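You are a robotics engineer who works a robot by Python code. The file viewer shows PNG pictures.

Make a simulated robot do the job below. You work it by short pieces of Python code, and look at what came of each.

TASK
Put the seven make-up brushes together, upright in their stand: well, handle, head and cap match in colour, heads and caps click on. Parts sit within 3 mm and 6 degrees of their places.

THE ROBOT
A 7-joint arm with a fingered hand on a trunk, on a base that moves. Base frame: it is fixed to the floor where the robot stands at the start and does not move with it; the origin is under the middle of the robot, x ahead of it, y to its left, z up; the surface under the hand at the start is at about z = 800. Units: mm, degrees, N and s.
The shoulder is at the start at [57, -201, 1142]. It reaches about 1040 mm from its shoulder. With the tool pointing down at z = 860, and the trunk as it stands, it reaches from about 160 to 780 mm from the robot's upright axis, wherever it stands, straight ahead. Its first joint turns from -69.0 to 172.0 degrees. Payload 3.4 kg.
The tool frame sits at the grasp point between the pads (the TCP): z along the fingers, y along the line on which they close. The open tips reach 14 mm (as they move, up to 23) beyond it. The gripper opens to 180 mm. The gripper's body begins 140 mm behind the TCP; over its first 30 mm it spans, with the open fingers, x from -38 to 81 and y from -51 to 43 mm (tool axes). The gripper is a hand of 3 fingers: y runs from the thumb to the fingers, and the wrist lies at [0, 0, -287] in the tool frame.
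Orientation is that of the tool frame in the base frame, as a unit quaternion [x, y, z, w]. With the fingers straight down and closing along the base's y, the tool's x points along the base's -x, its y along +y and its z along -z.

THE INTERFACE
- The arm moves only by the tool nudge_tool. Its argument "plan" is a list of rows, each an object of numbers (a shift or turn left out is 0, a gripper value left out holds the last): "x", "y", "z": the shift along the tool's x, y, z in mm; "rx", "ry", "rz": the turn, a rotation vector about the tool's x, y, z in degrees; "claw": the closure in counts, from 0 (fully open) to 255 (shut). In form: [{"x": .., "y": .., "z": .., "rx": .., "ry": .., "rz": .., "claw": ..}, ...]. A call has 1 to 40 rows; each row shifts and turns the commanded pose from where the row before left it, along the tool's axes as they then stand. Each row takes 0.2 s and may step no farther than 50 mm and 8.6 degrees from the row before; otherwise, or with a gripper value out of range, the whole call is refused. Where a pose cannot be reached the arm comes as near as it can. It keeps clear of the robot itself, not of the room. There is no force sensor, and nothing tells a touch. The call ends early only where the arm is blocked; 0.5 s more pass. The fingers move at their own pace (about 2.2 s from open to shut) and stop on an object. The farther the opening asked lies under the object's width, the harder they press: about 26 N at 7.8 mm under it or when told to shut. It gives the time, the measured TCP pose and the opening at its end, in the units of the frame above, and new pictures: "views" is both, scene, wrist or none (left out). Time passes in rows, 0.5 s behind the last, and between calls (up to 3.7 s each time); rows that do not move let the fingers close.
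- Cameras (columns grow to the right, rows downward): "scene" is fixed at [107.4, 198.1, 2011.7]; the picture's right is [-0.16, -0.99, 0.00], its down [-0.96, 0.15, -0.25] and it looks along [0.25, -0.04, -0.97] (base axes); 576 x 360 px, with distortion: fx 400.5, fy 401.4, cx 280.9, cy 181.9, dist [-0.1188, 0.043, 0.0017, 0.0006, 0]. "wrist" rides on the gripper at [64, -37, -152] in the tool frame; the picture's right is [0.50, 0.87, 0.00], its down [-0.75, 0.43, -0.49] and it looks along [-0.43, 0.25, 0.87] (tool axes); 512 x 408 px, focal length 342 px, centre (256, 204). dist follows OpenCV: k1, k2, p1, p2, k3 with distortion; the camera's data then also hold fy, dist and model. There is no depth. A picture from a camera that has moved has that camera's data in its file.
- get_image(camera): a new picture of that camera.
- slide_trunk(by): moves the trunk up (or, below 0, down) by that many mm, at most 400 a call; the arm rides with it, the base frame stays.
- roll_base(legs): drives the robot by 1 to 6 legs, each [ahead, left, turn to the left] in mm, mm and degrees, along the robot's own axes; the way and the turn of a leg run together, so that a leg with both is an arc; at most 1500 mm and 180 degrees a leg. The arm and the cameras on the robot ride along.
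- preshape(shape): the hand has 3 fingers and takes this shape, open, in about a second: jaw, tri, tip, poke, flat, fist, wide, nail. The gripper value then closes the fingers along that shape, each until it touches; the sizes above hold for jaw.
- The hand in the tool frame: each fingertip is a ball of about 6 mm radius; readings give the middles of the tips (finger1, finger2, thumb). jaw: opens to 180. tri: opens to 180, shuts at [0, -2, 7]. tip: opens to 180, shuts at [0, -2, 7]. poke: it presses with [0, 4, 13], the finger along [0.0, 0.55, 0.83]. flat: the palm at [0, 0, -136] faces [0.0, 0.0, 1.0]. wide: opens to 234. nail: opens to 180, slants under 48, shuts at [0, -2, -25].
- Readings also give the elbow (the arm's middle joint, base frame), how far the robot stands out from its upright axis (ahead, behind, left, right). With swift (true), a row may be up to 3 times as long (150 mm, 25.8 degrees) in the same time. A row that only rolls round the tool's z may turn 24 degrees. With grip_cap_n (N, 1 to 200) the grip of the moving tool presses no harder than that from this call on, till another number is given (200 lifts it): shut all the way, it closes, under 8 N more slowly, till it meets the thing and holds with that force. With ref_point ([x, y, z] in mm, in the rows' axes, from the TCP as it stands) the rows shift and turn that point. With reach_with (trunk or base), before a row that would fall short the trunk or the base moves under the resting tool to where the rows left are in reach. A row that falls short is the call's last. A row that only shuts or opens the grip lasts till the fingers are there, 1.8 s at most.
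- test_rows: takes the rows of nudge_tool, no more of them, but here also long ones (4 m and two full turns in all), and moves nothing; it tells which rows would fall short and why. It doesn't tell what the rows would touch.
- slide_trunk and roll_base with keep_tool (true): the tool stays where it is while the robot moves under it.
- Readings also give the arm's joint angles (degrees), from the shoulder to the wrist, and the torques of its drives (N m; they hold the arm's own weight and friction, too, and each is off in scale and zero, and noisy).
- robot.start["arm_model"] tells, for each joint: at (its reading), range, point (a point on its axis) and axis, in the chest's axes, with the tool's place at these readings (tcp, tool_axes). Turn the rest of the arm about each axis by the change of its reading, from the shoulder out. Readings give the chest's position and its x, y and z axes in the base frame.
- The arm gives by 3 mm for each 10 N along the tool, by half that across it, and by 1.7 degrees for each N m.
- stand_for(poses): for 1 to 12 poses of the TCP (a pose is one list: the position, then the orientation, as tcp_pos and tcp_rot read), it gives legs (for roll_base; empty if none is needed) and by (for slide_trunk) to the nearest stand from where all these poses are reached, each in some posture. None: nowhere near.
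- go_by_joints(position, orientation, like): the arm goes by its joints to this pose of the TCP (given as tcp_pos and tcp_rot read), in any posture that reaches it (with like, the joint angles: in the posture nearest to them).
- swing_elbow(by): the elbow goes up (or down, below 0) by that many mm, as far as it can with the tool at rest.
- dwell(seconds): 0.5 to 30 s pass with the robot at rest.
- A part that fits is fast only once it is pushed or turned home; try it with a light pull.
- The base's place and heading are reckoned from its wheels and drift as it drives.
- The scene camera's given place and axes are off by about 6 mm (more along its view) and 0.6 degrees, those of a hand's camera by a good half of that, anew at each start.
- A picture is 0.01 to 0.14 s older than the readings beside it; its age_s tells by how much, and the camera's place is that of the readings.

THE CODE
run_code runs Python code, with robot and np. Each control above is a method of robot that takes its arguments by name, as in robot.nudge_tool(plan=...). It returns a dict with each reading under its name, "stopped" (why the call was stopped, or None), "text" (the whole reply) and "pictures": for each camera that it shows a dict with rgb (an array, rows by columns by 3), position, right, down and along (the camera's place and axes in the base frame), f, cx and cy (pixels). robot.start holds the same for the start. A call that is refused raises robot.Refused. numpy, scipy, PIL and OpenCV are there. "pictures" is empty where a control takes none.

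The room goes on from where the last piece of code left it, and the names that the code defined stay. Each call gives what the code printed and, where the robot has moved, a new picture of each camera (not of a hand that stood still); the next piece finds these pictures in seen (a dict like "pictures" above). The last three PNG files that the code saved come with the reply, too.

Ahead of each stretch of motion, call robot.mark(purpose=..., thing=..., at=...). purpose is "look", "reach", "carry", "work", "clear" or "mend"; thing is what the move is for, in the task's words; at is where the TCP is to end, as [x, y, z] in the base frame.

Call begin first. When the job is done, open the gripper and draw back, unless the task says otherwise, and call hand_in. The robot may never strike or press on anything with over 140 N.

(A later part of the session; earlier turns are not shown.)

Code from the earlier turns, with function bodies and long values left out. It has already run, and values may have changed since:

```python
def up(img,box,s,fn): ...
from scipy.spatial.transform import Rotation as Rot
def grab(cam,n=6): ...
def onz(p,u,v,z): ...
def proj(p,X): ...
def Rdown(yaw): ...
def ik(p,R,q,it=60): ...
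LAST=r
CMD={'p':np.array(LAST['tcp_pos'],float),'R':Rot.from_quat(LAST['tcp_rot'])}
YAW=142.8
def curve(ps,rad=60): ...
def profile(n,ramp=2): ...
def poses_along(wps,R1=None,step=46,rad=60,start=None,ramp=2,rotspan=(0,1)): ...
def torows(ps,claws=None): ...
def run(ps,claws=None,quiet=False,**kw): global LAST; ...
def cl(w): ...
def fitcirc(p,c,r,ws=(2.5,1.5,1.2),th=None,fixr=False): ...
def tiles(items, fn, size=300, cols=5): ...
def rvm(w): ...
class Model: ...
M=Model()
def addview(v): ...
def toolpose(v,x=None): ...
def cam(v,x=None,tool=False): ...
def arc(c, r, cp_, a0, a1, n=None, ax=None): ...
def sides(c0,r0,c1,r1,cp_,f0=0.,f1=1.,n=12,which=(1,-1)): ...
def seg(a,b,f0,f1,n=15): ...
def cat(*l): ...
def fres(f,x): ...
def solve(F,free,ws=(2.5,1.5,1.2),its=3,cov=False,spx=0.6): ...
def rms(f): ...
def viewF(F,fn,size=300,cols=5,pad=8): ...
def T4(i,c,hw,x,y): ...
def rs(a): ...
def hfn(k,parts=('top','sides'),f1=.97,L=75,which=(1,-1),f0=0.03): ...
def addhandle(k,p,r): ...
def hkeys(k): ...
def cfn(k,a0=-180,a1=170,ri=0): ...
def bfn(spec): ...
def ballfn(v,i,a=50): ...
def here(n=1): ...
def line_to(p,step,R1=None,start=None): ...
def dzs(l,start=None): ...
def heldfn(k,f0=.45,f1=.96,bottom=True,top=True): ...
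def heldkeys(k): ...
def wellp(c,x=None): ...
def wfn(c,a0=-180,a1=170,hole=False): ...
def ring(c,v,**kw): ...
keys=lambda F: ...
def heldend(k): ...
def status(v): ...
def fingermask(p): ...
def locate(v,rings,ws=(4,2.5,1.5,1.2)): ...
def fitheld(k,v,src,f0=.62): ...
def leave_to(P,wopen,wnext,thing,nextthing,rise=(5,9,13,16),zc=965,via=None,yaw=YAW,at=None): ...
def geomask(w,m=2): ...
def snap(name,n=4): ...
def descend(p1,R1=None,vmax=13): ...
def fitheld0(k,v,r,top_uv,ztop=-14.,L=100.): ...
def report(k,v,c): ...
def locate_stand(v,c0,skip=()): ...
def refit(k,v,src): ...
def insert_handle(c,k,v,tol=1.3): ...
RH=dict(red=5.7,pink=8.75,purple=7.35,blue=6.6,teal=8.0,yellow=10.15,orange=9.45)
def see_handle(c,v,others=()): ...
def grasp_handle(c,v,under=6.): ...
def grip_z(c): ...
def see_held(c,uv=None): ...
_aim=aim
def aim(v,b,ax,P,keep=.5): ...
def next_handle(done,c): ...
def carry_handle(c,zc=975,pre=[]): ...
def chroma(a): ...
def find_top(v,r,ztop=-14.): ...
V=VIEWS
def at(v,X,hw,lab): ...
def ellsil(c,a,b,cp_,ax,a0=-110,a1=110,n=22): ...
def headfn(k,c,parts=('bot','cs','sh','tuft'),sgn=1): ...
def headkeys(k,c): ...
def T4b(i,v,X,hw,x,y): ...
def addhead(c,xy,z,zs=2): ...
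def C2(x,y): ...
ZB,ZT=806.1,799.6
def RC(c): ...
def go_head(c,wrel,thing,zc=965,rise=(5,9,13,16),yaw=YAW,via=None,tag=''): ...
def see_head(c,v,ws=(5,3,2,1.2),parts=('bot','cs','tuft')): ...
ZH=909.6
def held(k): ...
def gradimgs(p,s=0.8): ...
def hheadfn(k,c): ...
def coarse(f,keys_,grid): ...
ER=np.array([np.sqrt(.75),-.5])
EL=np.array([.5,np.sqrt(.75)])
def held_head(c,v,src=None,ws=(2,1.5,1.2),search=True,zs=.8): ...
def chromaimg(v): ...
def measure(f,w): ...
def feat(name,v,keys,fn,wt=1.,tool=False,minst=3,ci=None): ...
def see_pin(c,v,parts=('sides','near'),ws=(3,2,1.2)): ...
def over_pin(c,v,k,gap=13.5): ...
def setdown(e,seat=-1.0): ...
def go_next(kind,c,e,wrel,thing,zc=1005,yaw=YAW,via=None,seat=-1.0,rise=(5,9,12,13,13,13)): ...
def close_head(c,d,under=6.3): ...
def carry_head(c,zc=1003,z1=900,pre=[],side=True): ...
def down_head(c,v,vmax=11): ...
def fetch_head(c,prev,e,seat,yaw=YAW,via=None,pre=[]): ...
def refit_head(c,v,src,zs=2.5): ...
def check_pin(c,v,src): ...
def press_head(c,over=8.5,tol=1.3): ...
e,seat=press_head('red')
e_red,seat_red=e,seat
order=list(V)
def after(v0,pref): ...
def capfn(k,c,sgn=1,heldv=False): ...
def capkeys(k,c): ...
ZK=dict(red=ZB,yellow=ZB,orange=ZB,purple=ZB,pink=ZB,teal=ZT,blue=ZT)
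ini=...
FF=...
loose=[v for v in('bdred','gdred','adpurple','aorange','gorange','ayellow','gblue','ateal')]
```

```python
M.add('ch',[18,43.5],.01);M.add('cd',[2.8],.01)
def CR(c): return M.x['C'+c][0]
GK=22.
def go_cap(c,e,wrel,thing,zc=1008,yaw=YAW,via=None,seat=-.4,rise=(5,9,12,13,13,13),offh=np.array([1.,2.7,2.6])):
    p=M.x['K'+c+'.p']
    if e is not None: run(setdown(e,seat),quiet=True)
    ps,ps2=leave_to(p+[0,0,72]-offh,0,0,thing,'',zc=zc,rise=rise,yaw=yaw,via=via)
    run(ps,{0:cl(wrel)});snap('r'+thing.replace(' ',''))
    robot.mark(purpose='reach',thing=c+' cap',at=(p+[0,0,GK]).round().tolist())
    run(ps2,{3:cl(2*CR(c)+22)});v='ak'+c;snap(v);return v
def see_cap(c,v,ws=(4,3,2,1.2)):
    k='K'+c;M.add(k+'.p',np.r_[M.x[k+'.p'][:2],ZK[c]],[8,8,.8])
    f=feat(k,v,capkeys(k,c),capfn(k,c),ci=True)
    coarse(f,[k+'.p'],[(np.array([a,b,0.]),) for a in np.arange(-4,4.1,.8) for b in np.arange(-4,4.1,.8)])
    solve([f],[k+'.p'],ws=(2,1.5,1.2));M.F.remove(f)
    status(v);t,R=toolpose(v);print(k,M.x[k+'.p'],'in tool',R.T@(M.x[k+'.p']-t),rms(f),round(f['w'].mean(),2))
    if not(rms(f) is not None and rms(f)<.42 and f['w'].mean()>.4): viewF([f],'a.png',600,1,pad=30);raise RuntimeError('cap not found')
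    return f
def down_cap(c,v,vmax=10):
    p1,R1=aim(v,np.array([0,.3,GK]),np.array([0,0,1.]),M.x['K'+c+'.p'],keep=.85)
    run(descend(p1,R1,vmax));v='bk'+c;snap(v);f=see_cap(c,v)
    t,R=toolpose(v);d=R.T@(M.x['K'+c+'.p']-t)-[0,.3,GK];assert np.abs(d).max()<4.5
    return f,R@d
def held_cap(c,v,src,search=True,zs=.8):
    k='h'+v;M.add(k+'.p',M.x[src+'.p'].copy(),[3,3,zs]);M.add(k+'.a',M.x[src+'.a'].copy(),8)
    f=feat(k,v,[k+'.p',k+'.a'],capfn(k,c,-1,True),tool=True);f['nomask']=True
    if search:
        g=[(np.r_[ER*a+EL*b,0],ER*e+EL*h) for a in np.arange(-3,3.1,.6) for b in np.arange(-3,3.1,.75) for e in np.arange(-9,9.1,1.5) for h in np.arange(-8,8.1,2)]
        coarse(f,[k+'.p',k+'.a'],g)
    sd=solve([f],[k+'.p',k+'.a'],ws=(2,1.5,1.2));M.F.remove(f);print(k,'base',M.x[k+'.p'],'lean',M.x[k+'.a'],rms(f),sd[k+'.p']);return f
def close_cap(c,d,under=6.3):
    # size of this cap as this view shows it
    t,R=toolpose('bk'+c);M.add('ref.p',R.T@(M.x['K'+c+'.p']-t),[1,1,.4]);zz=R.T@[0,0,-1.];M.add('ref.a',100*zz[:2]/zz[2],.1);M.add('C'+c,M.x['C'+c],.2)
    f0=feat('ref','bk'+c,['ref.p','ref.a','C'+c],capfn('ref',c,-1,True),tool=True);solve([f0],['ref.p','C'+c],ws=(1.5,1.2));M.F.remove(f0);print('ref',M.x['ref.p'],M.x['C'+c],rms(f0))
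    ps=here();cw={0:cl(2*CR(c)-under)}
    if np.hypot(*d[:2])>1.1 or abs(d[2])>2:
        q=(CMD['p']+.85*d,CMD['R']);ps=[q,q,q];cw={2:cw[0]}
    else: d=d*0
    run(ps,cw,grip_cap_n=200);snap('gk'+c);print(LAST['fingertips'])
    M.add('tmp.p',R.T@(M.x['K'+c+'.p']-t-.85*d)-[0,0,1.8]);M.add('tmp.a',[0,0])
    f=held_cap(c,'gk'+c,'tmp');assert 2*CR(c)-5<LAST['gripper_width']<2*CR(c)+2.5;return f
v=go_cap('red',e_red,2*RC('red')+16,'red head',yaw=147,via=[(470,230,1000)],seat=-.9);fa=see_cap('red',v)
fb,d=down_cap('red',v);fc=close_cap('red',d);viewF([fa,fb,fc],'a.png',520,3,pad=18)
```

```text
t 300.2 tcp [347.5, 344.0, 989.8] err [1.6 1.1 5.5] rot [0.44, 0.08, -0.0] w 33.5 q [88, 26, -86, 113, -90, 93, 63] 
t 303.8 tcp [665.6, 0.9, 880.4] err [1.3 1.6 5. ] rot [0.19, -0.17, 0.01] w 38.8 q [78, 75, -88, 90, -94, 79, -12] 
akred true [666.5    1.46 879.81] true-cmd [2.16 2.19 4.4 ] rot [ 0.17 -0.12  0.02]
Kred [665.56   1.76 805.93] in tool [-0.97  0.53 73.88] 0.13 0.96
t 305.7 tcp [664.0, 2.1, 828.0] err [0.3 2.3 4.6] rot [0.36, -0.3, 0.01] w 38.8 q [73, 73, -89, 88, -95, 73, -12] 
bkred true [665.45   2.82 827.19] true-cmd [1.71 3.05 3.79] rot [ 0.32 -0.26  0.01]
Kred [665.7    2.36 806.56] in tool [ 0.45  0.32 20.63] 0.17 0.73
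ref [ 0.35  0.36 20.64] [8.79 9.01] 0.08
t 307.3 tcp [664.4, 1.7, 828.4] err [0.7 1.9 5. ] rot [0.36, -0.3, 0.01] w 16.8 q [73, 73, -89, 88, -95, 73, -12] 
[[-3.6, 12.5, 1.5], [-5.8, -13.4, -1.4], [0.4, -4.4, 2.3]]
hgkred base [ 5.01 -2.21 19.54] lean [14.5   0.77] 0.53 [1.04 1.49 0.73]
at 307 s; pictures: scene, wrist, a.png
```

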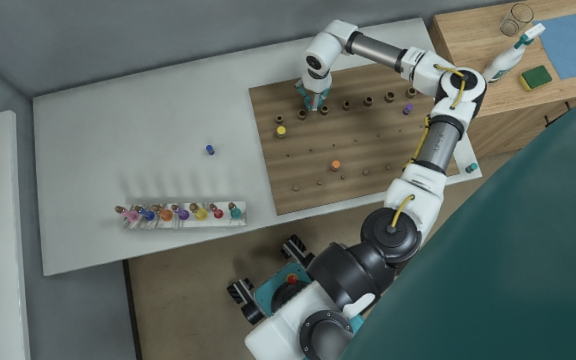

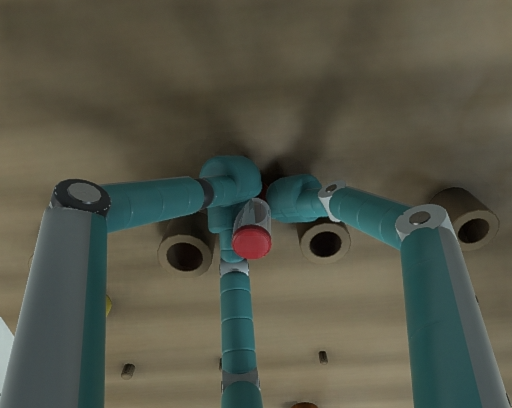

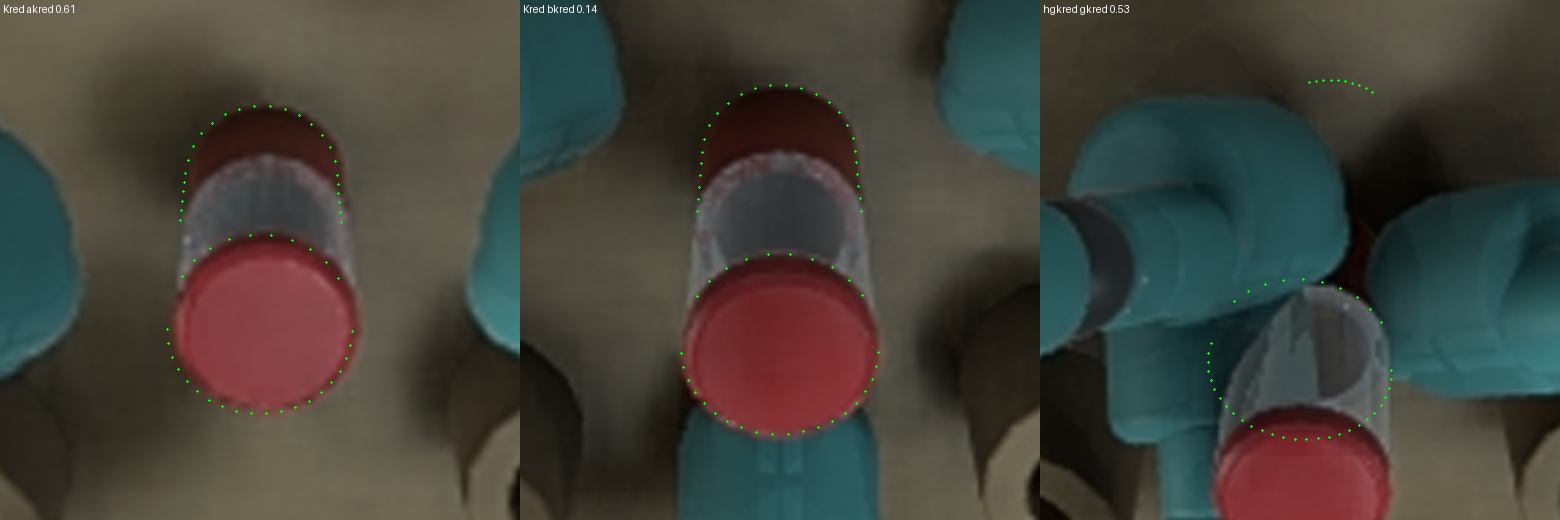

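```python
print(LAST['text'])
v='gkred';cm=cam(v,tool=True)
c_,r_,res,e_=fitcirc(cm,onz(cm,252,243,-22.9),8.6,th=np.linspace(0,2*np.pi,40));print(c_,r_,res)
for z in(-28,-23,-18): print(z,onz(cm,*proj(cm,c_)[0],z))
S3=grab('scene',4)
tiles([(V[v],(256,210),70,[],'now'),(S3,(314,100),25,[],'scene')],'a.png',850,2)
```

```text
time_s: 307.3
tcp_pos: [664.4, 1.7, 828.4]
tcp_rot: [0.959, -0.284, 0.001, -0.002]
gripper_width: 16.8
shape: jaw
fingertips: [[-3.6, 12.5, 1.5], [-5.8, -13.4, -1.4], [0.4, -4.4, 2.3]]
joint angles: [72.9, 72.7, -89.2, 87.9, -95.3, 72.8, -11.9]
joint torques: [14.86, 4.65, 9.91, -0.32, 1.19, 0.07, -0.07]
elbow: [442.6, -257.6, 1227.3]
joints allow a turn about the tool's z of: [180.0, -160.0]
trunk travel left (down, up): [-377.0, 166.0]
robot x, y, heading: [28.4, 149.1, 29.3]
stands out: [571.0, 282.0, 267.0, 630.0]
chest position: [40.1, 147.7, 1270.2]
chest axes: [[0.8734, 0.4864, -0.0255], [-0.4864, 0.8737, 0.006], [0.0252, 0.0072, 0.9997]]
[-14.36   5.2  -22.9 ] 8.889681196033203 0.1019946178162167
-28 [-11.1   3.4 -28. ]
-23 [-14.3    5.16 -23.  ]
-18 [-17.5    6.92 -18.  ]
at 307 s; pictures: a.png
```

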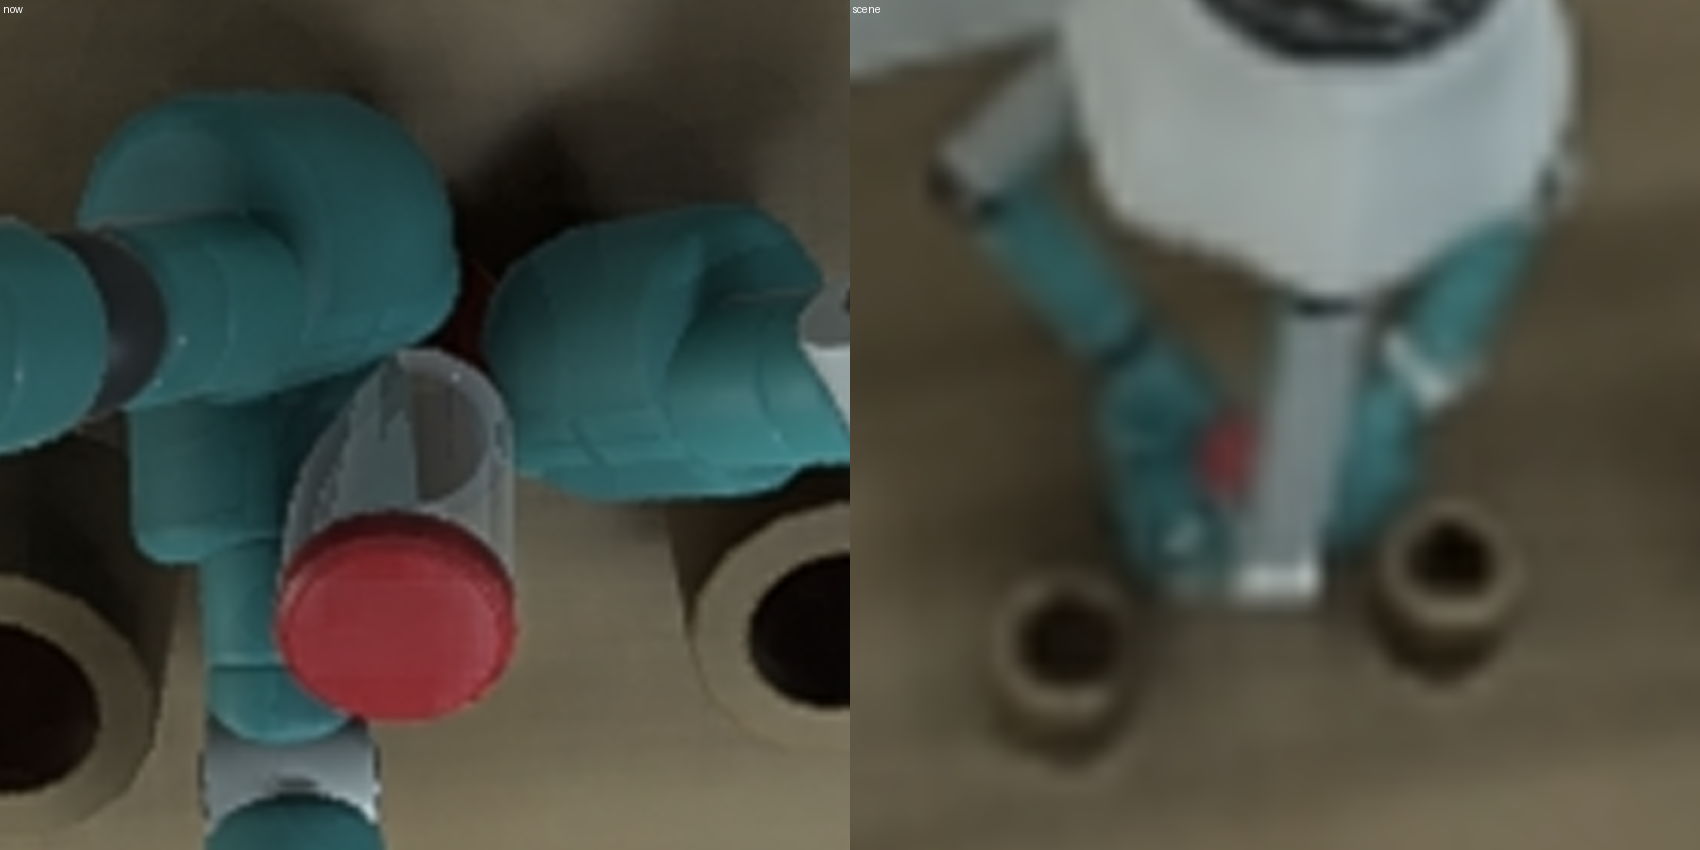

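```python
def tiltcapfn(k,c):
    def fn(x,cp_):
        t=x[k+'.t'];ax=np.r_[x[k+'.a']/100,1];ax=ax/np.linalg.norm(ax);r,rt=x['C'+c];hb,Hc=x['ch']
        return cat(arc(t,rt,cp_,-100,100,24,ax),arc(t+ax*x['cd'][0],r,cp_,125,235,10,ax),sides(t,r,t+ax*Hc,r,cp_,.1,.38,8),arc(t+ax*(Hc-hb),r,cp_,*x['arc'],6,ax))
    return fn
M.add('arc',[170,235])
def fit_tilt(v,src=None):
    k='t'+v;M.add(k+'.t',[-15,5.5,-22] if src is None else M.x[src+'.t'],[4,4,2]);M.add(k+'.a',[22,-15] if src is None else M.x[src+'.a'],15)
    f=feat(k,v,[k+'.t',k+'.a'],tiltcapfn(k,'red'),tool=True);f['nomask']=True
    sd=solve([f],[k+'.t',k+'.a'],ws=(3,2.5,2,1.5,1.2));M.F.remove(f);ax=np.r_[M.x[k+'.a']/100,1];ax/=np.linalg.norm(ax)
    print(k,M.x[k+'.t'],M.x[k+'.a'],sd,'base',M.x[k+'.t']+43.5*ax,'tilt',np.degrees(np.arccos(ax[2])),rms(f));return f
f0=fit_tilt('gkred')
robot.mark(purpose='mend',thing='red cap',at=[665,2,858])
run(dzs([3,7,10,10]));snap('lkred');print(LAST['fingertips']);f1=fit_tilt('lkred','tgkred');viewF([f0,f1],'a.png',750,2,pad=28)
```

```text
tgkred [-12.51   4.06 -25.74] [ 6.64 -0.25] {'tgkred.t': array([0.34, 0.19, 0.52]), 'tgkred.a': array([0.85, 1.06])} base [-9.63  3.96 17.67] tilt 3.7994876342093833 0.14
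t 308.8 tcp [664.2, 1.1, 857.0] err [0.5 1.3 3.6] rot [0.36, -0.3, 0.01] w 11.0 q [75, 74, -88, 90, -95, 76, -12] 
[[10.5, 6.0, 7.3], [-10.3, 4.2, 6.7], [0.3, -12.6, 6.9]]
tlkred [-11.59   4.89 -27.78] [ 16.81 -14.67] {'tlkred.t': array([1.24, 0.68, 1.26]), 'tlkred.a': array([4.63, 3.5 ])} base [-4.45 -1.34 14.67] tilt 12.576093430501789 0.42
at 309 s; pictures: scene, wrist, a.png
```

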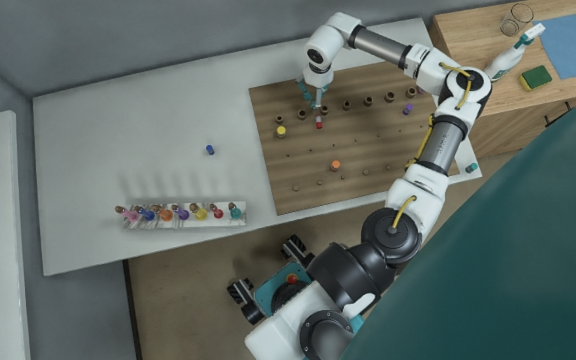

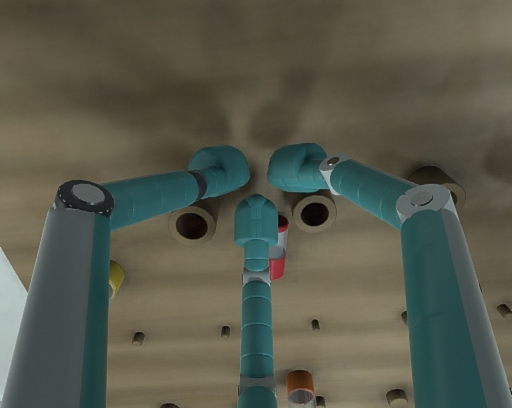

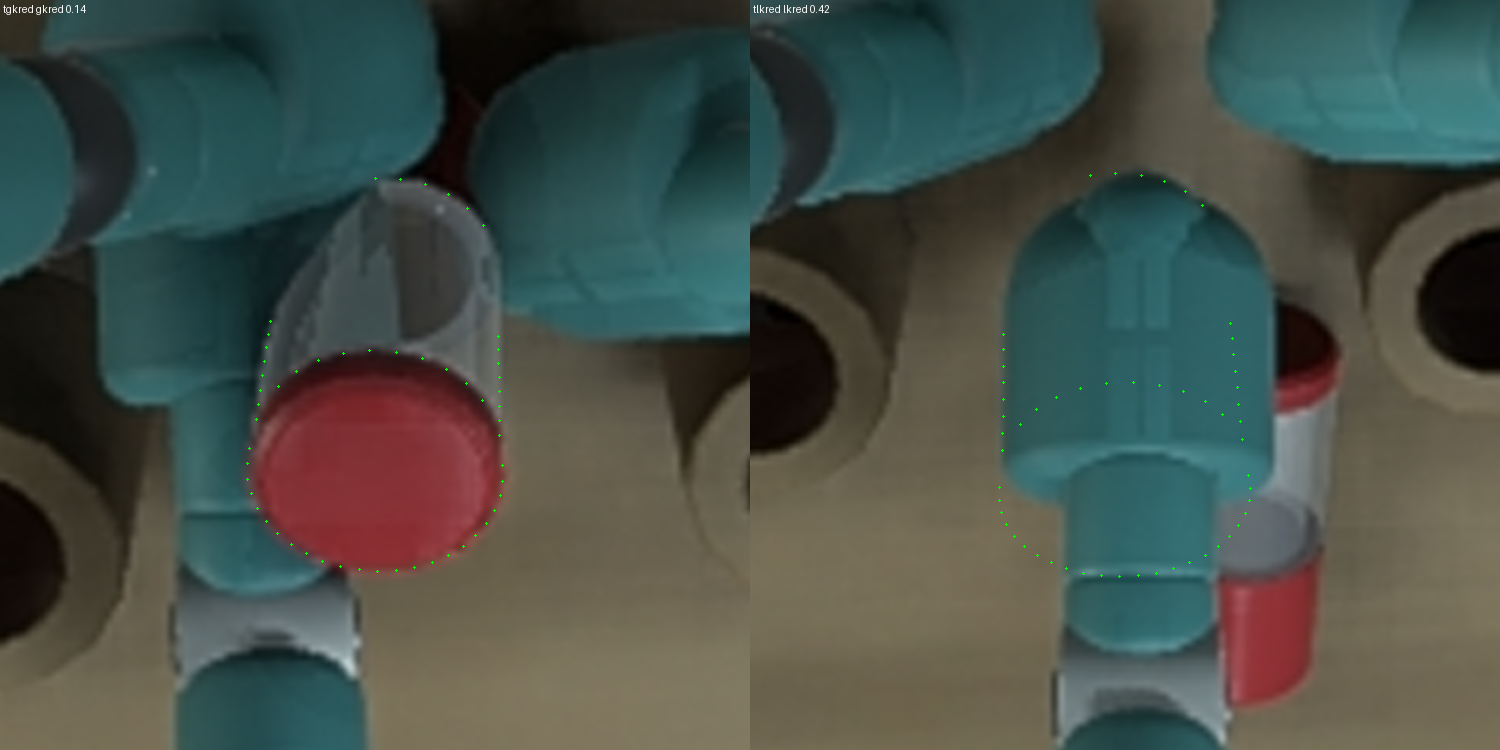

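```python
def lyfn(k,c,which=(1,-1)):
    def fn(x,cp_):
        p=x[k+'.p'];a=np.radians(x[k+'.y'][0]);ax=np.array([np.cos(a),np.sin(a),0]);r=x['C'+c][0];top=p+ax*21.75;mouth=p-ax*21.75
        o=[sides(mouth,r,top,r,cp_,.03,.97,14,which)]
        for end,sg in((top,1),(mouth,-1)):
            facing=(cp_-end)@ax*sg>0
            o.append(arc(end,r,cp_,-80,80,9,ax) if facing else arc(end,r,cp_,100,260,9,ax))
        return cat(*o)
    return fn
v='lkred';cm=cam(v);a=onz(cm,274,229,ZB+8.8);b=onz(cm,271.5,268,ZB+8.8);print(a,b,np.linalg.norm(a-b))
M.add('Lred.p',np.r_[(a+b)[:2]/2,ZB+8.8],[6,6,.3]);M.add('Lred.y',[np.degrees(np.arctan2(*(a-b)[1::-1]))],10)
f=feat('Lred',v,['Lred.p','Lred.y'],lyfn('Lred','red'),ci=True);V[v]['mask']=geomask(11,1)
coarse(f,['Lred.p','Lred.y'],[(np.array([x,y,0.]),np.array([w])) for x in np.arange(-5,5.1,1) for y in np.arange(-4,4.1,1) for w in range(-9,10,3)])
solve([f],['Lred.p','Lred.y'],ws=(2,1.5,1.2));M.F.remove(f);print(M.x['Lred.p'],M.x['Lred.y'],rms(f))
S3=grab('scene',6);viewF([f],'a.png',600,1,pad=20);up(S3['rgb'],(295,95,345,145),14,'b.png')
def Rlevel(al,pitch=0):
    a=np.radians(al);z=np.array([np.cos(a),np.sin(a),0]);x=np.array([0,0,1.]);return Rot.from_matrix(np.array([x,np.cross(z,x),z]).T)*Rot.from_euler('y',-pitch,degrees=True)
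L=M.x['Lred.p'];psi=180+M.x['Lred.y'][0]
for al in(145,155,165,173):
    ps=[(np.r_[L[:2],885],Rdown(psi)),(np.r_[L[:2],822],Rdown(psi)),(np.r_[L[:2],930],Rdown(psi))]
    ps+=[(np.array([520,260,1030.]),Rlevel(al-25,0)),(np.r_[wellp('red')[:2],1015],Rlevel(al)),(np.r_[wellp('red')[:2],968],Rlevel(al))]
    try: print(al,robot.test_rows(plan=torows(ps))['text'])
    except Exception as ex: print(al,ex)
```

```text
[614.15  -7.87 814.9 ] [580.54  -5.31 814.9 ] 33.71272730766091
[599.06  -6.72 814.88] [-4.76] 0.19
145 would fall short: row 6 (row 6: joint 6, 7 at its end (1 is at the shoulder); short by 7.0 mm and 0.0 degrees; another posture of the arm reaches the last pose; with reach_with the robot looks for a place from which the rows are in reach)
fingertips at the last pose, as now bent (base frame): [[346.0, 356.0, 983.0], [346.0, 356.0, 962.0], [336.0, 342.0, 973.0]]
155 would fall short: row 6 (row 6: joint 6, 7 at its end (1 is at the shoulder); short by 32.0 mm and 0.0 degrees; another posture of the arm reaches the last pose; with reach_with the robot looks for a place from which the rows are in reach)
fingertips at the last pose, as now bent (base frame): [[345.0, 356.0, 983.0], [344.0, 355.0, 962.0], [337.0, 339.0, 973.0]]
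165 would fall short: row 4, 5, 6 (row 4: joint 6, 7 at its end (1 is at the shoulder); short by 9.0 mm and 5.0 degrees; another posture of the arm reaches the last pose; with reach_with the robot looks for a place from which the rows are in reach)
fingertips at the last pose, as now bent (base frame): [[343.0, 355.0, 983.0], [343.0, 354.0, 962.0], [339.0, 338.0, 973.0]]
173 would fall short: row 4, 5, 6 (row 4: joint 6, 7 at its end (1 is at the shoulder); short by 20.0 mm and 11.0 degrees; another posture of the arm reaches the last pose; with reach_with the robot looks for a place from which the rows are in reach)
fingertips at the last pose, as now bent (base frame): [[342.0, 354.0, 983.0], [342.0, 353.0, 962.0], [340.0, 336.0, 973.0]]
at 309 s; pictures: scene, wrist, a.png, b.png
```

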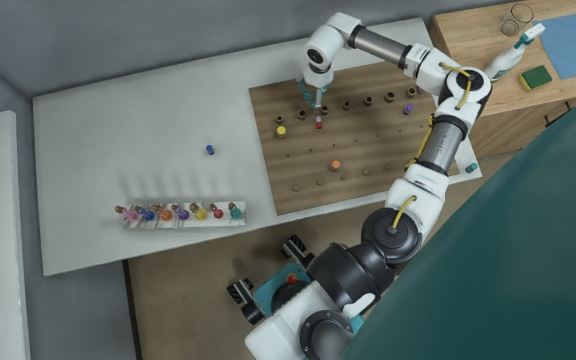

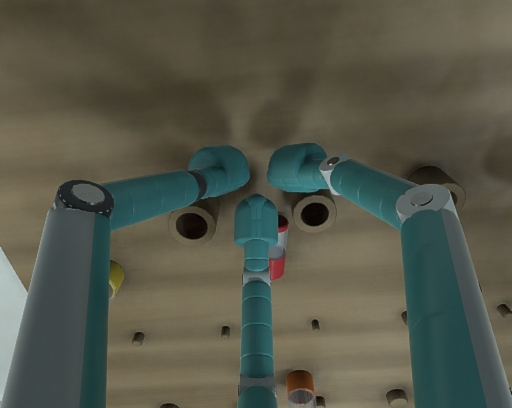

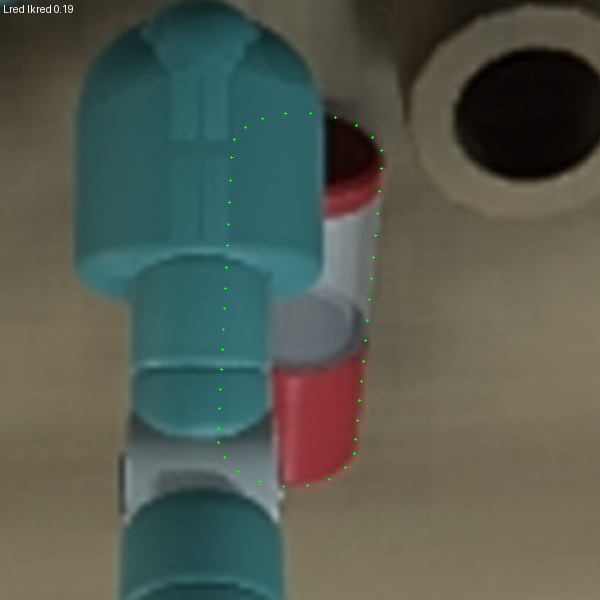

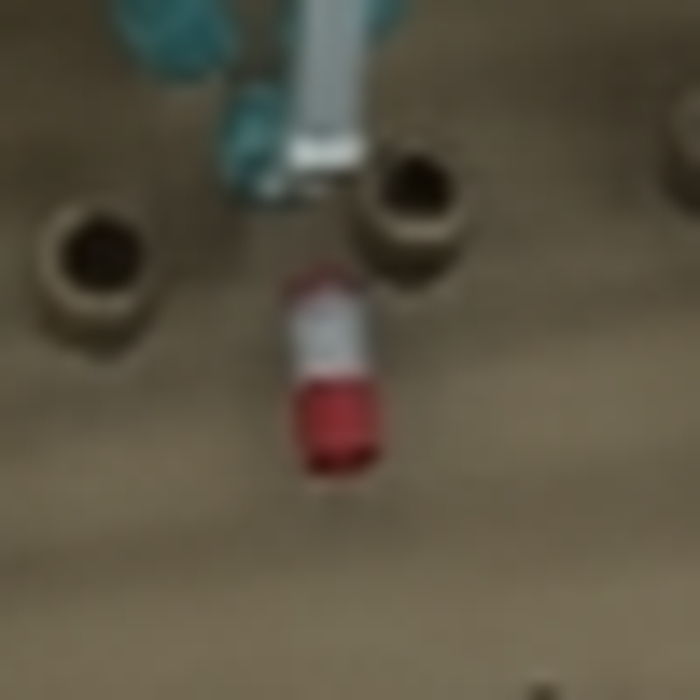

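```python
def Rlev2(al,pitch=0):
    a=np.radians(al);z=np.array([np.cos(a),np.sin(a),0]);x=np.array([0,0,-1.]);return Rot.from_matrix(np.array([x,np.cross(z,x),z]).T)*Rot.from_euler('y',pitch,degrees=True)
print(Rlev2(155,10).as_matrix())
cR2=np.array(LAST['chest axes']).T;cp2=np.array(LAST['chest position'])
def ikw(p,R,q,it=80): 
    q,e,pts=ik(cR2.T@(np.array(p)-cp2),cR2.T@R.as_matrix(),np.array(q,float),it);return q,e,cp2+pts@cR2.T
psi=M.x['Lred.y'][0]
q,e,pts=ikw(np.r_[L[:2],822],Rdown(psi),[73,73,-89,88,-95,73,140]);print(q,e)
for al in(140,150,160,170):
    q1,e,pts=ikw(np.r_[wellp('red')[:2],968],Rlev2(al),[60,50,-60,90,-30,90,0]);print(al,q1,round(e,1),pts[3],pts[5])
for al in(145,155,165):
    ps=[(np.r_[L[:2],885],Rdown(70)),(np.r_[L[:2],885],Rdown(psi)),(np.r_[L[:2],822],Rdown(psi)),(np.r_[L[:2],900],Rdown(psi))]
    ps+=[(np.array([560,120,990.]),Rlev2(70,60)),(np.array([480,270,1025.]),Rlev2(al-25,25)),(np.r_[wellp('red')[:2],1015],Rlev2(al)),(np.r_[wellp('red')[:2],968],Rlev2(al))]
    try: print(al,robot.test_rows(plan=torows(ps))['text'])
    except Exception as ex: print(al,ex)
```

```text
[[ 0.16 -0.42 -0.89]
 [-0.07 -0.91  0.42]
 [-0.98  0.   -0.17]]
[ 58.37  77.94 -75.74  99.49 -99.89  73.55 146.01] 0.00017202029076434703
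140 [ 35.45  46.68 -66.89  90.5  -29.89  69.69 -20.34] 0.0 [ 424.48 -160.48 1039.84] [567.93 161.63 967.99]
150 [ 44.45  41.96 -74.91  82.06 -28.37  79.99 -21.6 ] 0.0 [ 451.64 -116.25 1050.94] [596.63 202.64 967.98]
160 [ 52.79  36.32 -83.96  73.42 -26.    89.73 -24.4 ] 0.0 [ 474.12  -67.1  1067.05] [617.77 248.02 967.98]
170 [ 59.64  29.55 -92.86  64.44 -23.67  99.38 -28.19] 0.0 [ 487.8   -13.48 1084.06] [630.72 296.38 967.98]
145 every row is in reach
fingertips at the last pose, as now bent (base frame): [[339.0, 347.0, 963.0], [340.0, 347.0, 984.0], [350.0, 361.0, 973.0]]
155 every row is in reach
fingertips at the last pose, as now bent (base frame): [[340.0, 345.0, 963.0], [340.0, 346.0, 984.0], [347.0, 361.0, 973.0]]
165 every row is in reach
fingertips at the last pose, as now bent (base frame): [[340.0, 343.0, 963.0], [340.0, 344.0, 984.0], [345.0, 361.0, 973.0]]
at 309 s; pictures: scene, wrist
```

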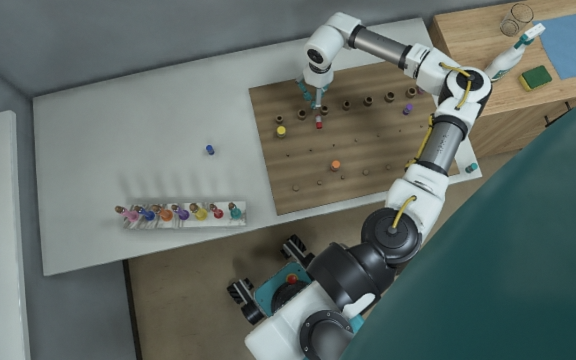

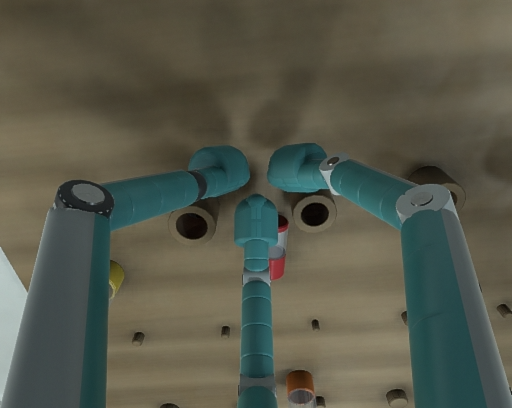

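```python
robot.mark(purpose='mend',thing='red cap',at=[599,-2,821])
Rp=Rdown(psi);yt=Rp.apply([0,1,0]);tg=np.r_[(L+5.5*yt)[:2],864]-[1,2.3,3.8]
n=9;f_=profile(n,1);p0=CMD['p'].copy()
# the roll is done in even steps, the shift along with it
ps=poses_along([(p0+tg)/2+[0,0,22],tg],Rp,rad=40)
print(len(ps),robot.test_rows(plan=torows(ps))['text'])
run(ps,{1:cl(44)});v='mk1';snap(v)
def see_lying(v):
    M.add('Lred.p',np.r_[M.x['Lred.p'][:2],ZB+8.8],[6,6,.3]);M.add('Lred.y',M.x['Lred.y'],10)
    f=feat('Lred',v,['Lred.p','Lred.y'],lyfn('Lred','red'),ci=True)
    coarse(f,['Lred.p','Lred.y'],[(np.array([x,y,0.]),np.array([w])) for x in np.arange(-4,4.1,1) for y in np.arange(-4,4.1,1) for w in range(-6,7,3)])
    solve([f],['Lred.p','Lred.y'],ws=(2,1.5,1.2));M.F.remove(f);t,R=toolpose(v);status(v);print(M.x['Lred.p'],M.x['Lred.y'],rms(f),'in tool',R.T@(M.x['Lred.p']-t));return f
f=see_lying(v);viewF([f],'a.png',700,1,pad=40)
```

```text
21 every row is in reach
fingertips at the last pose, as now bent (base frame): [[590.0, 5.0, 858.0], [611.0, 2.0, 858.0], [598.0, -14.0, 857.0]]
t 313.7 tcp [600.0, -2.1, 863.5] err [1.5 1.4 3.3] rot [-0.11, 0.12, 0.06] w 43.2 q [73, 80, -87, 103, -97, 76, 148] 
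mk1 true [599.94  -0.9  863.37] true-cmd [1.42 2.64 3.17] rot [-0.03  0.05 -0.01]
[601.32  -5.24 814.92] [-4.77] 0.16 in tool [-1.77 -4.18 48.46]
at 314 s; pictures: scene, wrist, a.png
```

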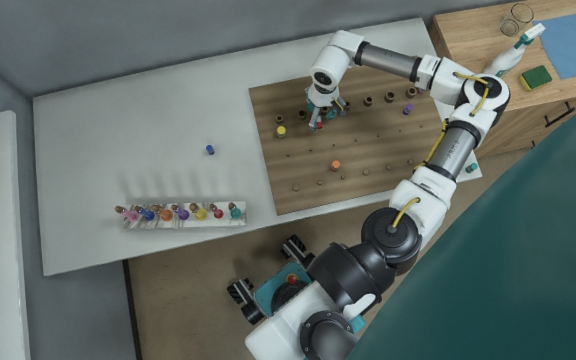

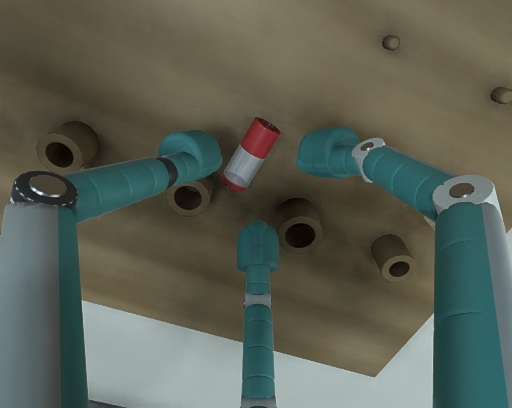

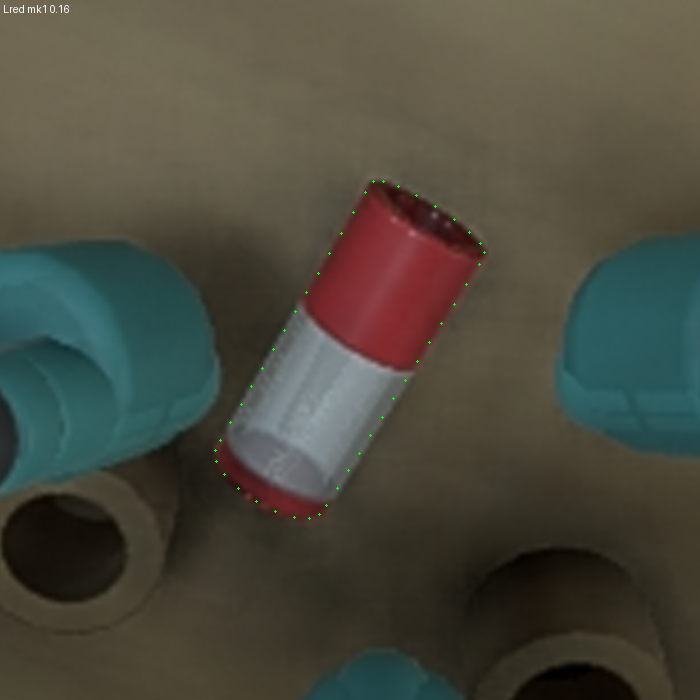

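```python
p1,R1=_aim('mk1',np.array([0,-5.5,6.]),None,M.x['Lred.p'])
run(descend(p1,R1,8));snap('mk2');f=see_lying('mk2');print(LAST['fingertips']);viewF([f],'a.png',700,1,pad=30)
```

```text
t 315.3 tcp [600.7, -0.3, 822.8] err [0.3 2.1 5.1] rot [0.11, -0.0, -0.05] w 43.4 q [69, 78, -88, 100, -99, 72, 148] 
mk2 true [601.08  -0.62 822.21] true-cmd [0.73 1.77 4.47] rot [ 0.1   0.01 -0.04]
[600.34  -5.56 815.  ] [-4.08] 0.19 in tool [ 0.32 -4.99  7.2 ]
[[25.2, 14.1, 7.1], [-25.2, 13.6, 6.8], [0.0, -27.9, 7.7]]
at 315 s; pictures: scene, wrist, a.png
```

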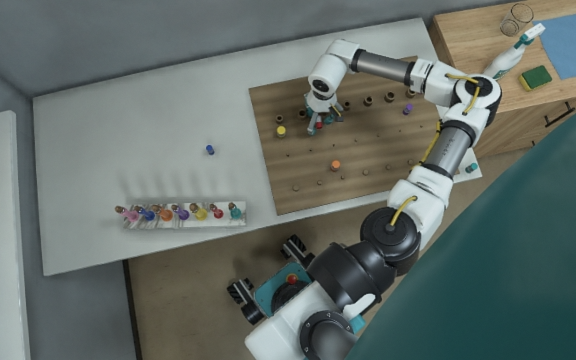

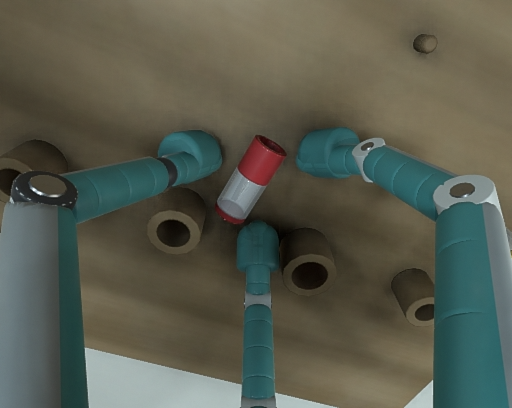

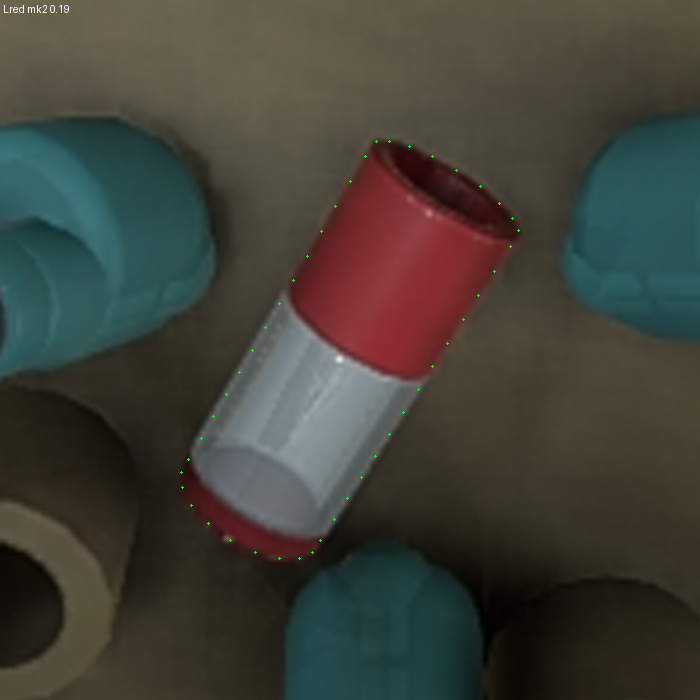

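```python
q=(CMD['p']+[0,0,-1.7],CMD['R'])
run([q,q],{1:255},grip_cap_n=6);print(LAST['fingertips']);snap('mk3')
tiles([(V['mk3'],(256,180),70,[],'mk3')],'a.png',800,1)
```

```text
t 316.3 tcp [601.3, -1.9, 822.4] err [0.9 0.5 6.4] rot [-0.11, 0.0, -0.05] w 29.2 q [69, 78, -88, 100, -99, 72, 148] 
[[18.9, 11.3, 7.0], [-17.6, 9.9, 7.0], [0.6, -21.3, 7.3]]
at 316 s; pictures: scene, wrist, a.png
```

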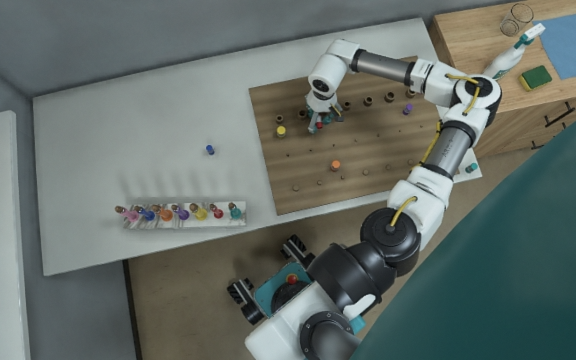

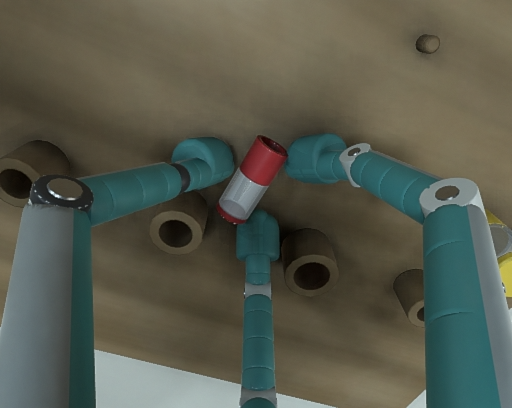

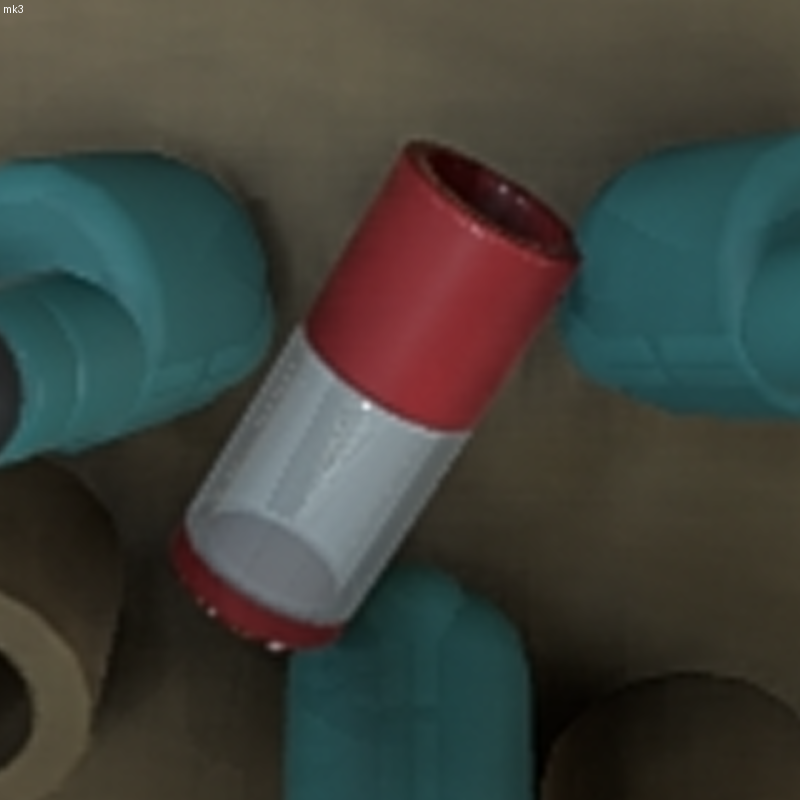

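```python
run(here(3)+dzs([3,6,8,8]));print(LAST['fingertips']);snap('mk4')
tiles([(V['mk4'],(256,180),70,[],'mk4')],'a.png',800,1)
```

```text
t 318.2 tcp [600.6, -1.2, 845.6] err [0.2 1.2 4.6] rot [0.0, 0.0, -0.05] w 19.6 q [71, 79, -86, 101, -98, 74, 148] 
[[5.7, 6.9, 5.8], [-6.4, 6.9, 5.0], [0.0, -17.4, 7.1]]
at 318 s; pictures: scene, wrist, a.png
```

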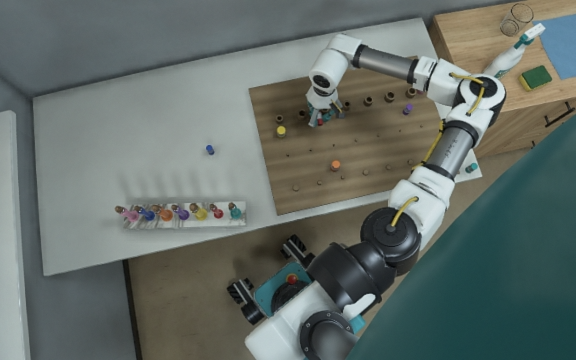

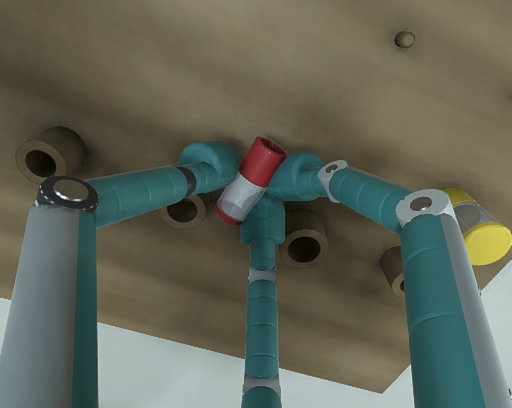

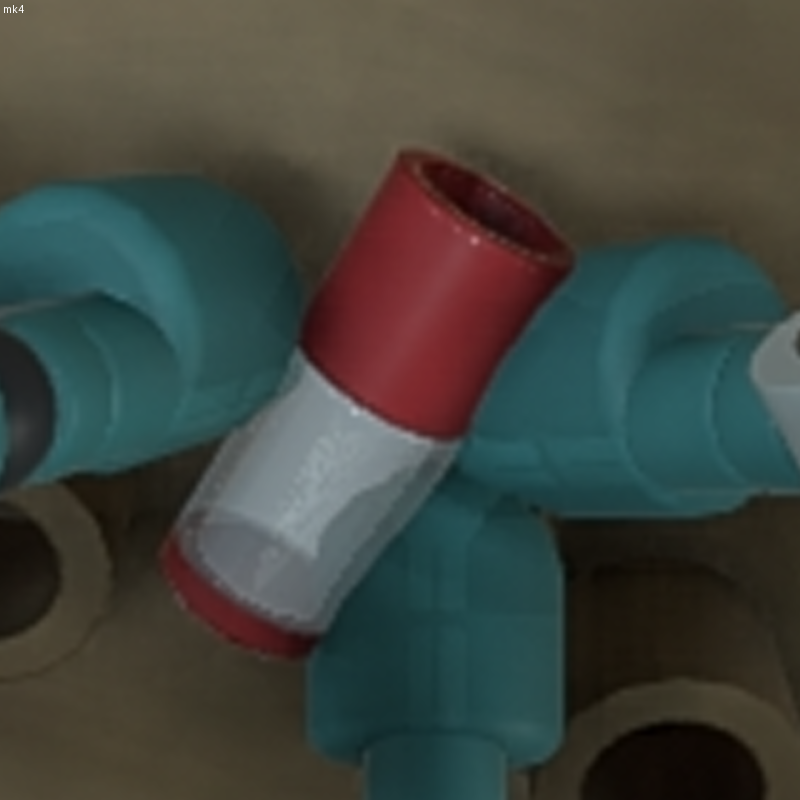

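```python
def sidecapfn(k,c):
    def fn(x,cp_):
        p=x[k+'.p'];ax=np.r_[1,x[k+'.a']/100];ax/=np.linalg.norm(ax);r=x['C'+c][0];mouth=p+ax*21.75;top=p-ax*21.75
        return cat(sides(mouth,r,top,r,cp_,.03,.25,5),sides(mouth,r,top,r,cp_,.75,.97,5),arc(mouth,r,cp_,-85,85,12,ax),arc(top,r,cp_,100,260,12,ax),arc(mouth-ax*x['hb'][0],r,cp_,115,245,10,ax))
    return fn
M.add('hb',[18.],1.)
def fit_side(v,src=None):
    k='s'+v;M.add(k+'.p',[0,-5.3,5] if src is None else M.x[src+'.p'],3);M.add(k+'.a',[0,0] if src is None else M.x[src+'.a'],10)
    f=feat(k,v,[k+'.p',k+'.a','hb'],sidecapfn(k,'red'),tool=True);f['nomask']=True
    sd=solve([f],[k+'.p',k+'.a'],ws=(3,2.5,2,1.5,1.2));M.F.remove(f);print(k,M.x[k+'.p'],M.x[k+'.a'],sd,rms(f));return f
k='ref';t,R=toolpose('mk2');M.add('ref.p',R.T@(M.x['Lred.p']-t),.3);M.add('ref.a',[-1,0],[2,.2]);f0=feat(k,'mk2',['ref.p','ref.a','hb'],sidecapfn(k,'red'),tool=True);solve([f0],['ref.p','ref.a','hb'],ws=(3,2,1.2));M.F.remove(f0);print(M.x['hb'],M.x['ref.p'],rms(f0))
f=fit_side('mk4');viewF([f0,f],'b.png',500,2,pad=12)
AL=160
def seq(wps,oris,rad,ramp=2,step=44):
    c=curve([CMD['p']]+wps,rad);s=np.r_[0,np.cumsum(np.linalg.norm(np.diff(c,axis=0),axis=1))]
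    for n in range(5,41):
        fr=profile(n,ramp);ps=[(np.array([np.interp(a*s[-1],s,c[:,k]) for k in range(3)]),oris(a)) for a in fr];rows=torows(ps)
        if max(np.linalg.norm([r['rx'],r['ry'],r['rz']]) for r in rows)<=8.45 and max(np.linalg.norm([r['x'],r['y'],r['z']]) for r in rows)<=step: return ps
    raise RuntimeError('too long')
Rl=Rlev2(AL);tg=np.r_[wellp('red')[:2],1007]-Rl.apply(M.x['smk4.p'])*[1,1,0]-[1,2.5,4.5]
ori=lambda s:Rlev2(psi+(AL-psi)*min(1,s/.85),90*(1-np.clip((s-.33)/.6,0,1)))
ps=seq([np.r_[CMD['p'][:2],930],np.array([540,200,1015.]),tg-Rl.apply([0,0,80])+[0,0,12],tg],ori,[50,100,60])
print(len(ps),robot.test_rows(plan=torows(ps))['text'])
q=np.array(LAST['joint angles'])
for p,R in ps[::3]+ps[-1:]:
    q,e,pts=ikw(p,R,q,8);print(p.round(),q.round(),'elbow',pts[3].round(),'wrist',pts[5].round())
```

```text
[17.72] [ 0.36 -5.    7.16] 0.09
smk4 [-0.18 -4.71  6.88] [0.97 1.  ] {'smk4.p': array([0.21, 0.12, 0.48]), 'smk4.a': array([0.48, 1.1 ])} 0.13
31 every row is in reach
fingertips at the last pose, as now bent (base frame): [[345.0, 334.0, 1002.0], [346.0, 333.0, 1014.0], [352.0, 357.0, 1008.0]]
[600.  -2. 847.] [ 69.  79. -85. 101. -98.  75. 144.] elbow [ 417. -293. 1231.] wrist [ 600.   -2. 1134.]
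[600.  -1. 896.] [ 72.  80. -81. 103. -96.  81. 127.] elbow [ 412. -299. 1242.] wrist [ 600.   -1. 1184.]
[591.  28. 941.] [ 77.  78. -79. 106. -94.  87. 111.] elbow [ 424. -287. 1246.] wrist [ 591.   28. 1228.]
[577.  76. 963.] [ 81.  72. -80. 107. -93.  91.  98.] elbow [ 451. -257. 1246.] wrist [ 577.   76. 1250.]
[562. 126. 984.] [ 80.  75. -78. 113. -90.  80.  81.] elbow [ 437. -274. 1250.] wrist [ 546.   65. 1264.]
[ 542.  174. 1001.] [ 74.  79. -76. 113. -78.  66.  54.] elbow [ 420. -291. 1245.] wrist [ 555.   40. 1254.]
[ 513.  221. 1012.] [ 67.  75. -75. 105. -58.  62.  21.] elbow [ 433. -275. 1223.] wrist [ 599.   42. 1220.]
[ 476.  262. 1015.] [ 62.  63. -75.  93. -43.  74.  -3.] elbow [ 466. -217. 1177.] wrist [ 653.   89. 1162.]
[ 434.  297. 1013.] [ 61.  46. -79.  76. -34.  92. -16.] elbow [ 495. -118. 1130.] wrist [ 686.  183. 1089.]
[ 386.  324. 1008.] [ 55.  39. -81.  73. -25.  95. -21.] elbow [ 483.  -80. 1086.] wrist [ 656.  226. 1008.]
[ 352.  337. 1002.] [ 54.  39. -82.  78. -26.  89. -21.] elbow [ 479.  -83. 1079.] wrist [ 622.  239. 1002.]
[ 352.  337. 1002.] [ 54.  39. -82.  78. -25.  89. -21.] elbow [ 479.  -83. 1081.] wrist [ 622.  239. 1002.]
at 318 s; pictures: scene, wrist, b.png
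```

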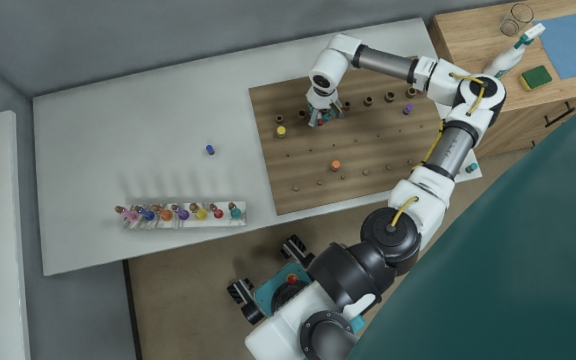

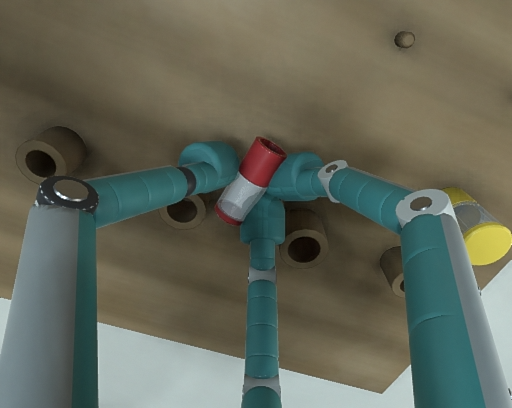

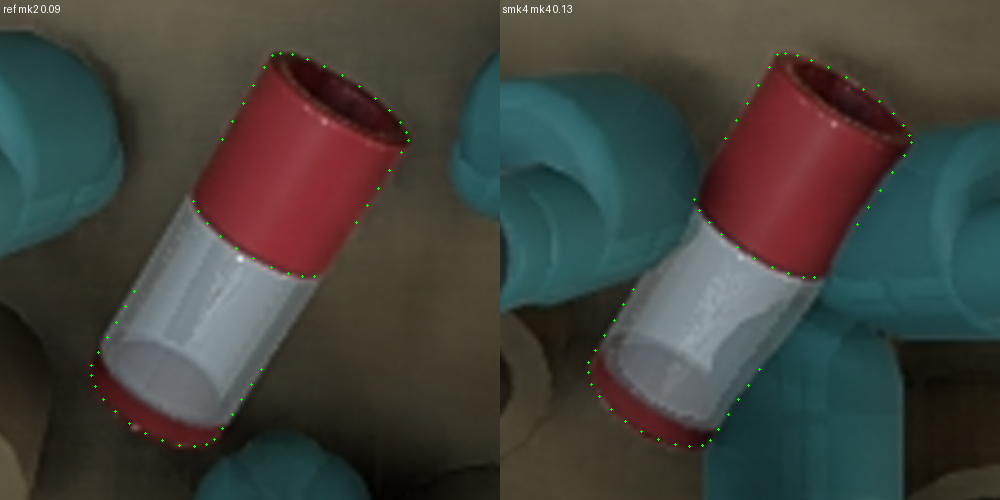

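```python
robot.mark(purpose='mend',thing='red cap',at=[353,340,968])
run(ps);snap('mk5');print(LAST['fingertips']);f=fit_side('mk5','smk4');status('mk5')
up(V['mk5']['rgb'],(0,0,512,408),3,'a.png')
```

```text
t 324.8 tcp [352.6, 337.1, 1007.7] err [0.9 0.2 5.2] rot [0.43, 0.09, 0.38] w 19.5 q [54, 40, -81, 80, -26, 89, -20] 
[[5.2, 7.4, 6.4], [-6.2, 6.0, 6.0], [0.0, -17.4, 7.1]]
smk5 [ 0.05 -4.88  6.13] [0.82 2.3 ] {'smk5.p': array([0.21, 0.14, 0.54]), 'smk5.a': array([0.55, 1.15])} 0.22
mk5 true [ 353.85  338.59 1007.07] true-cmd [2.14 1.73 4.57] rot [0.4  0.1  0.23]
at 325 s; pictures: scene, wrist, a.png
```

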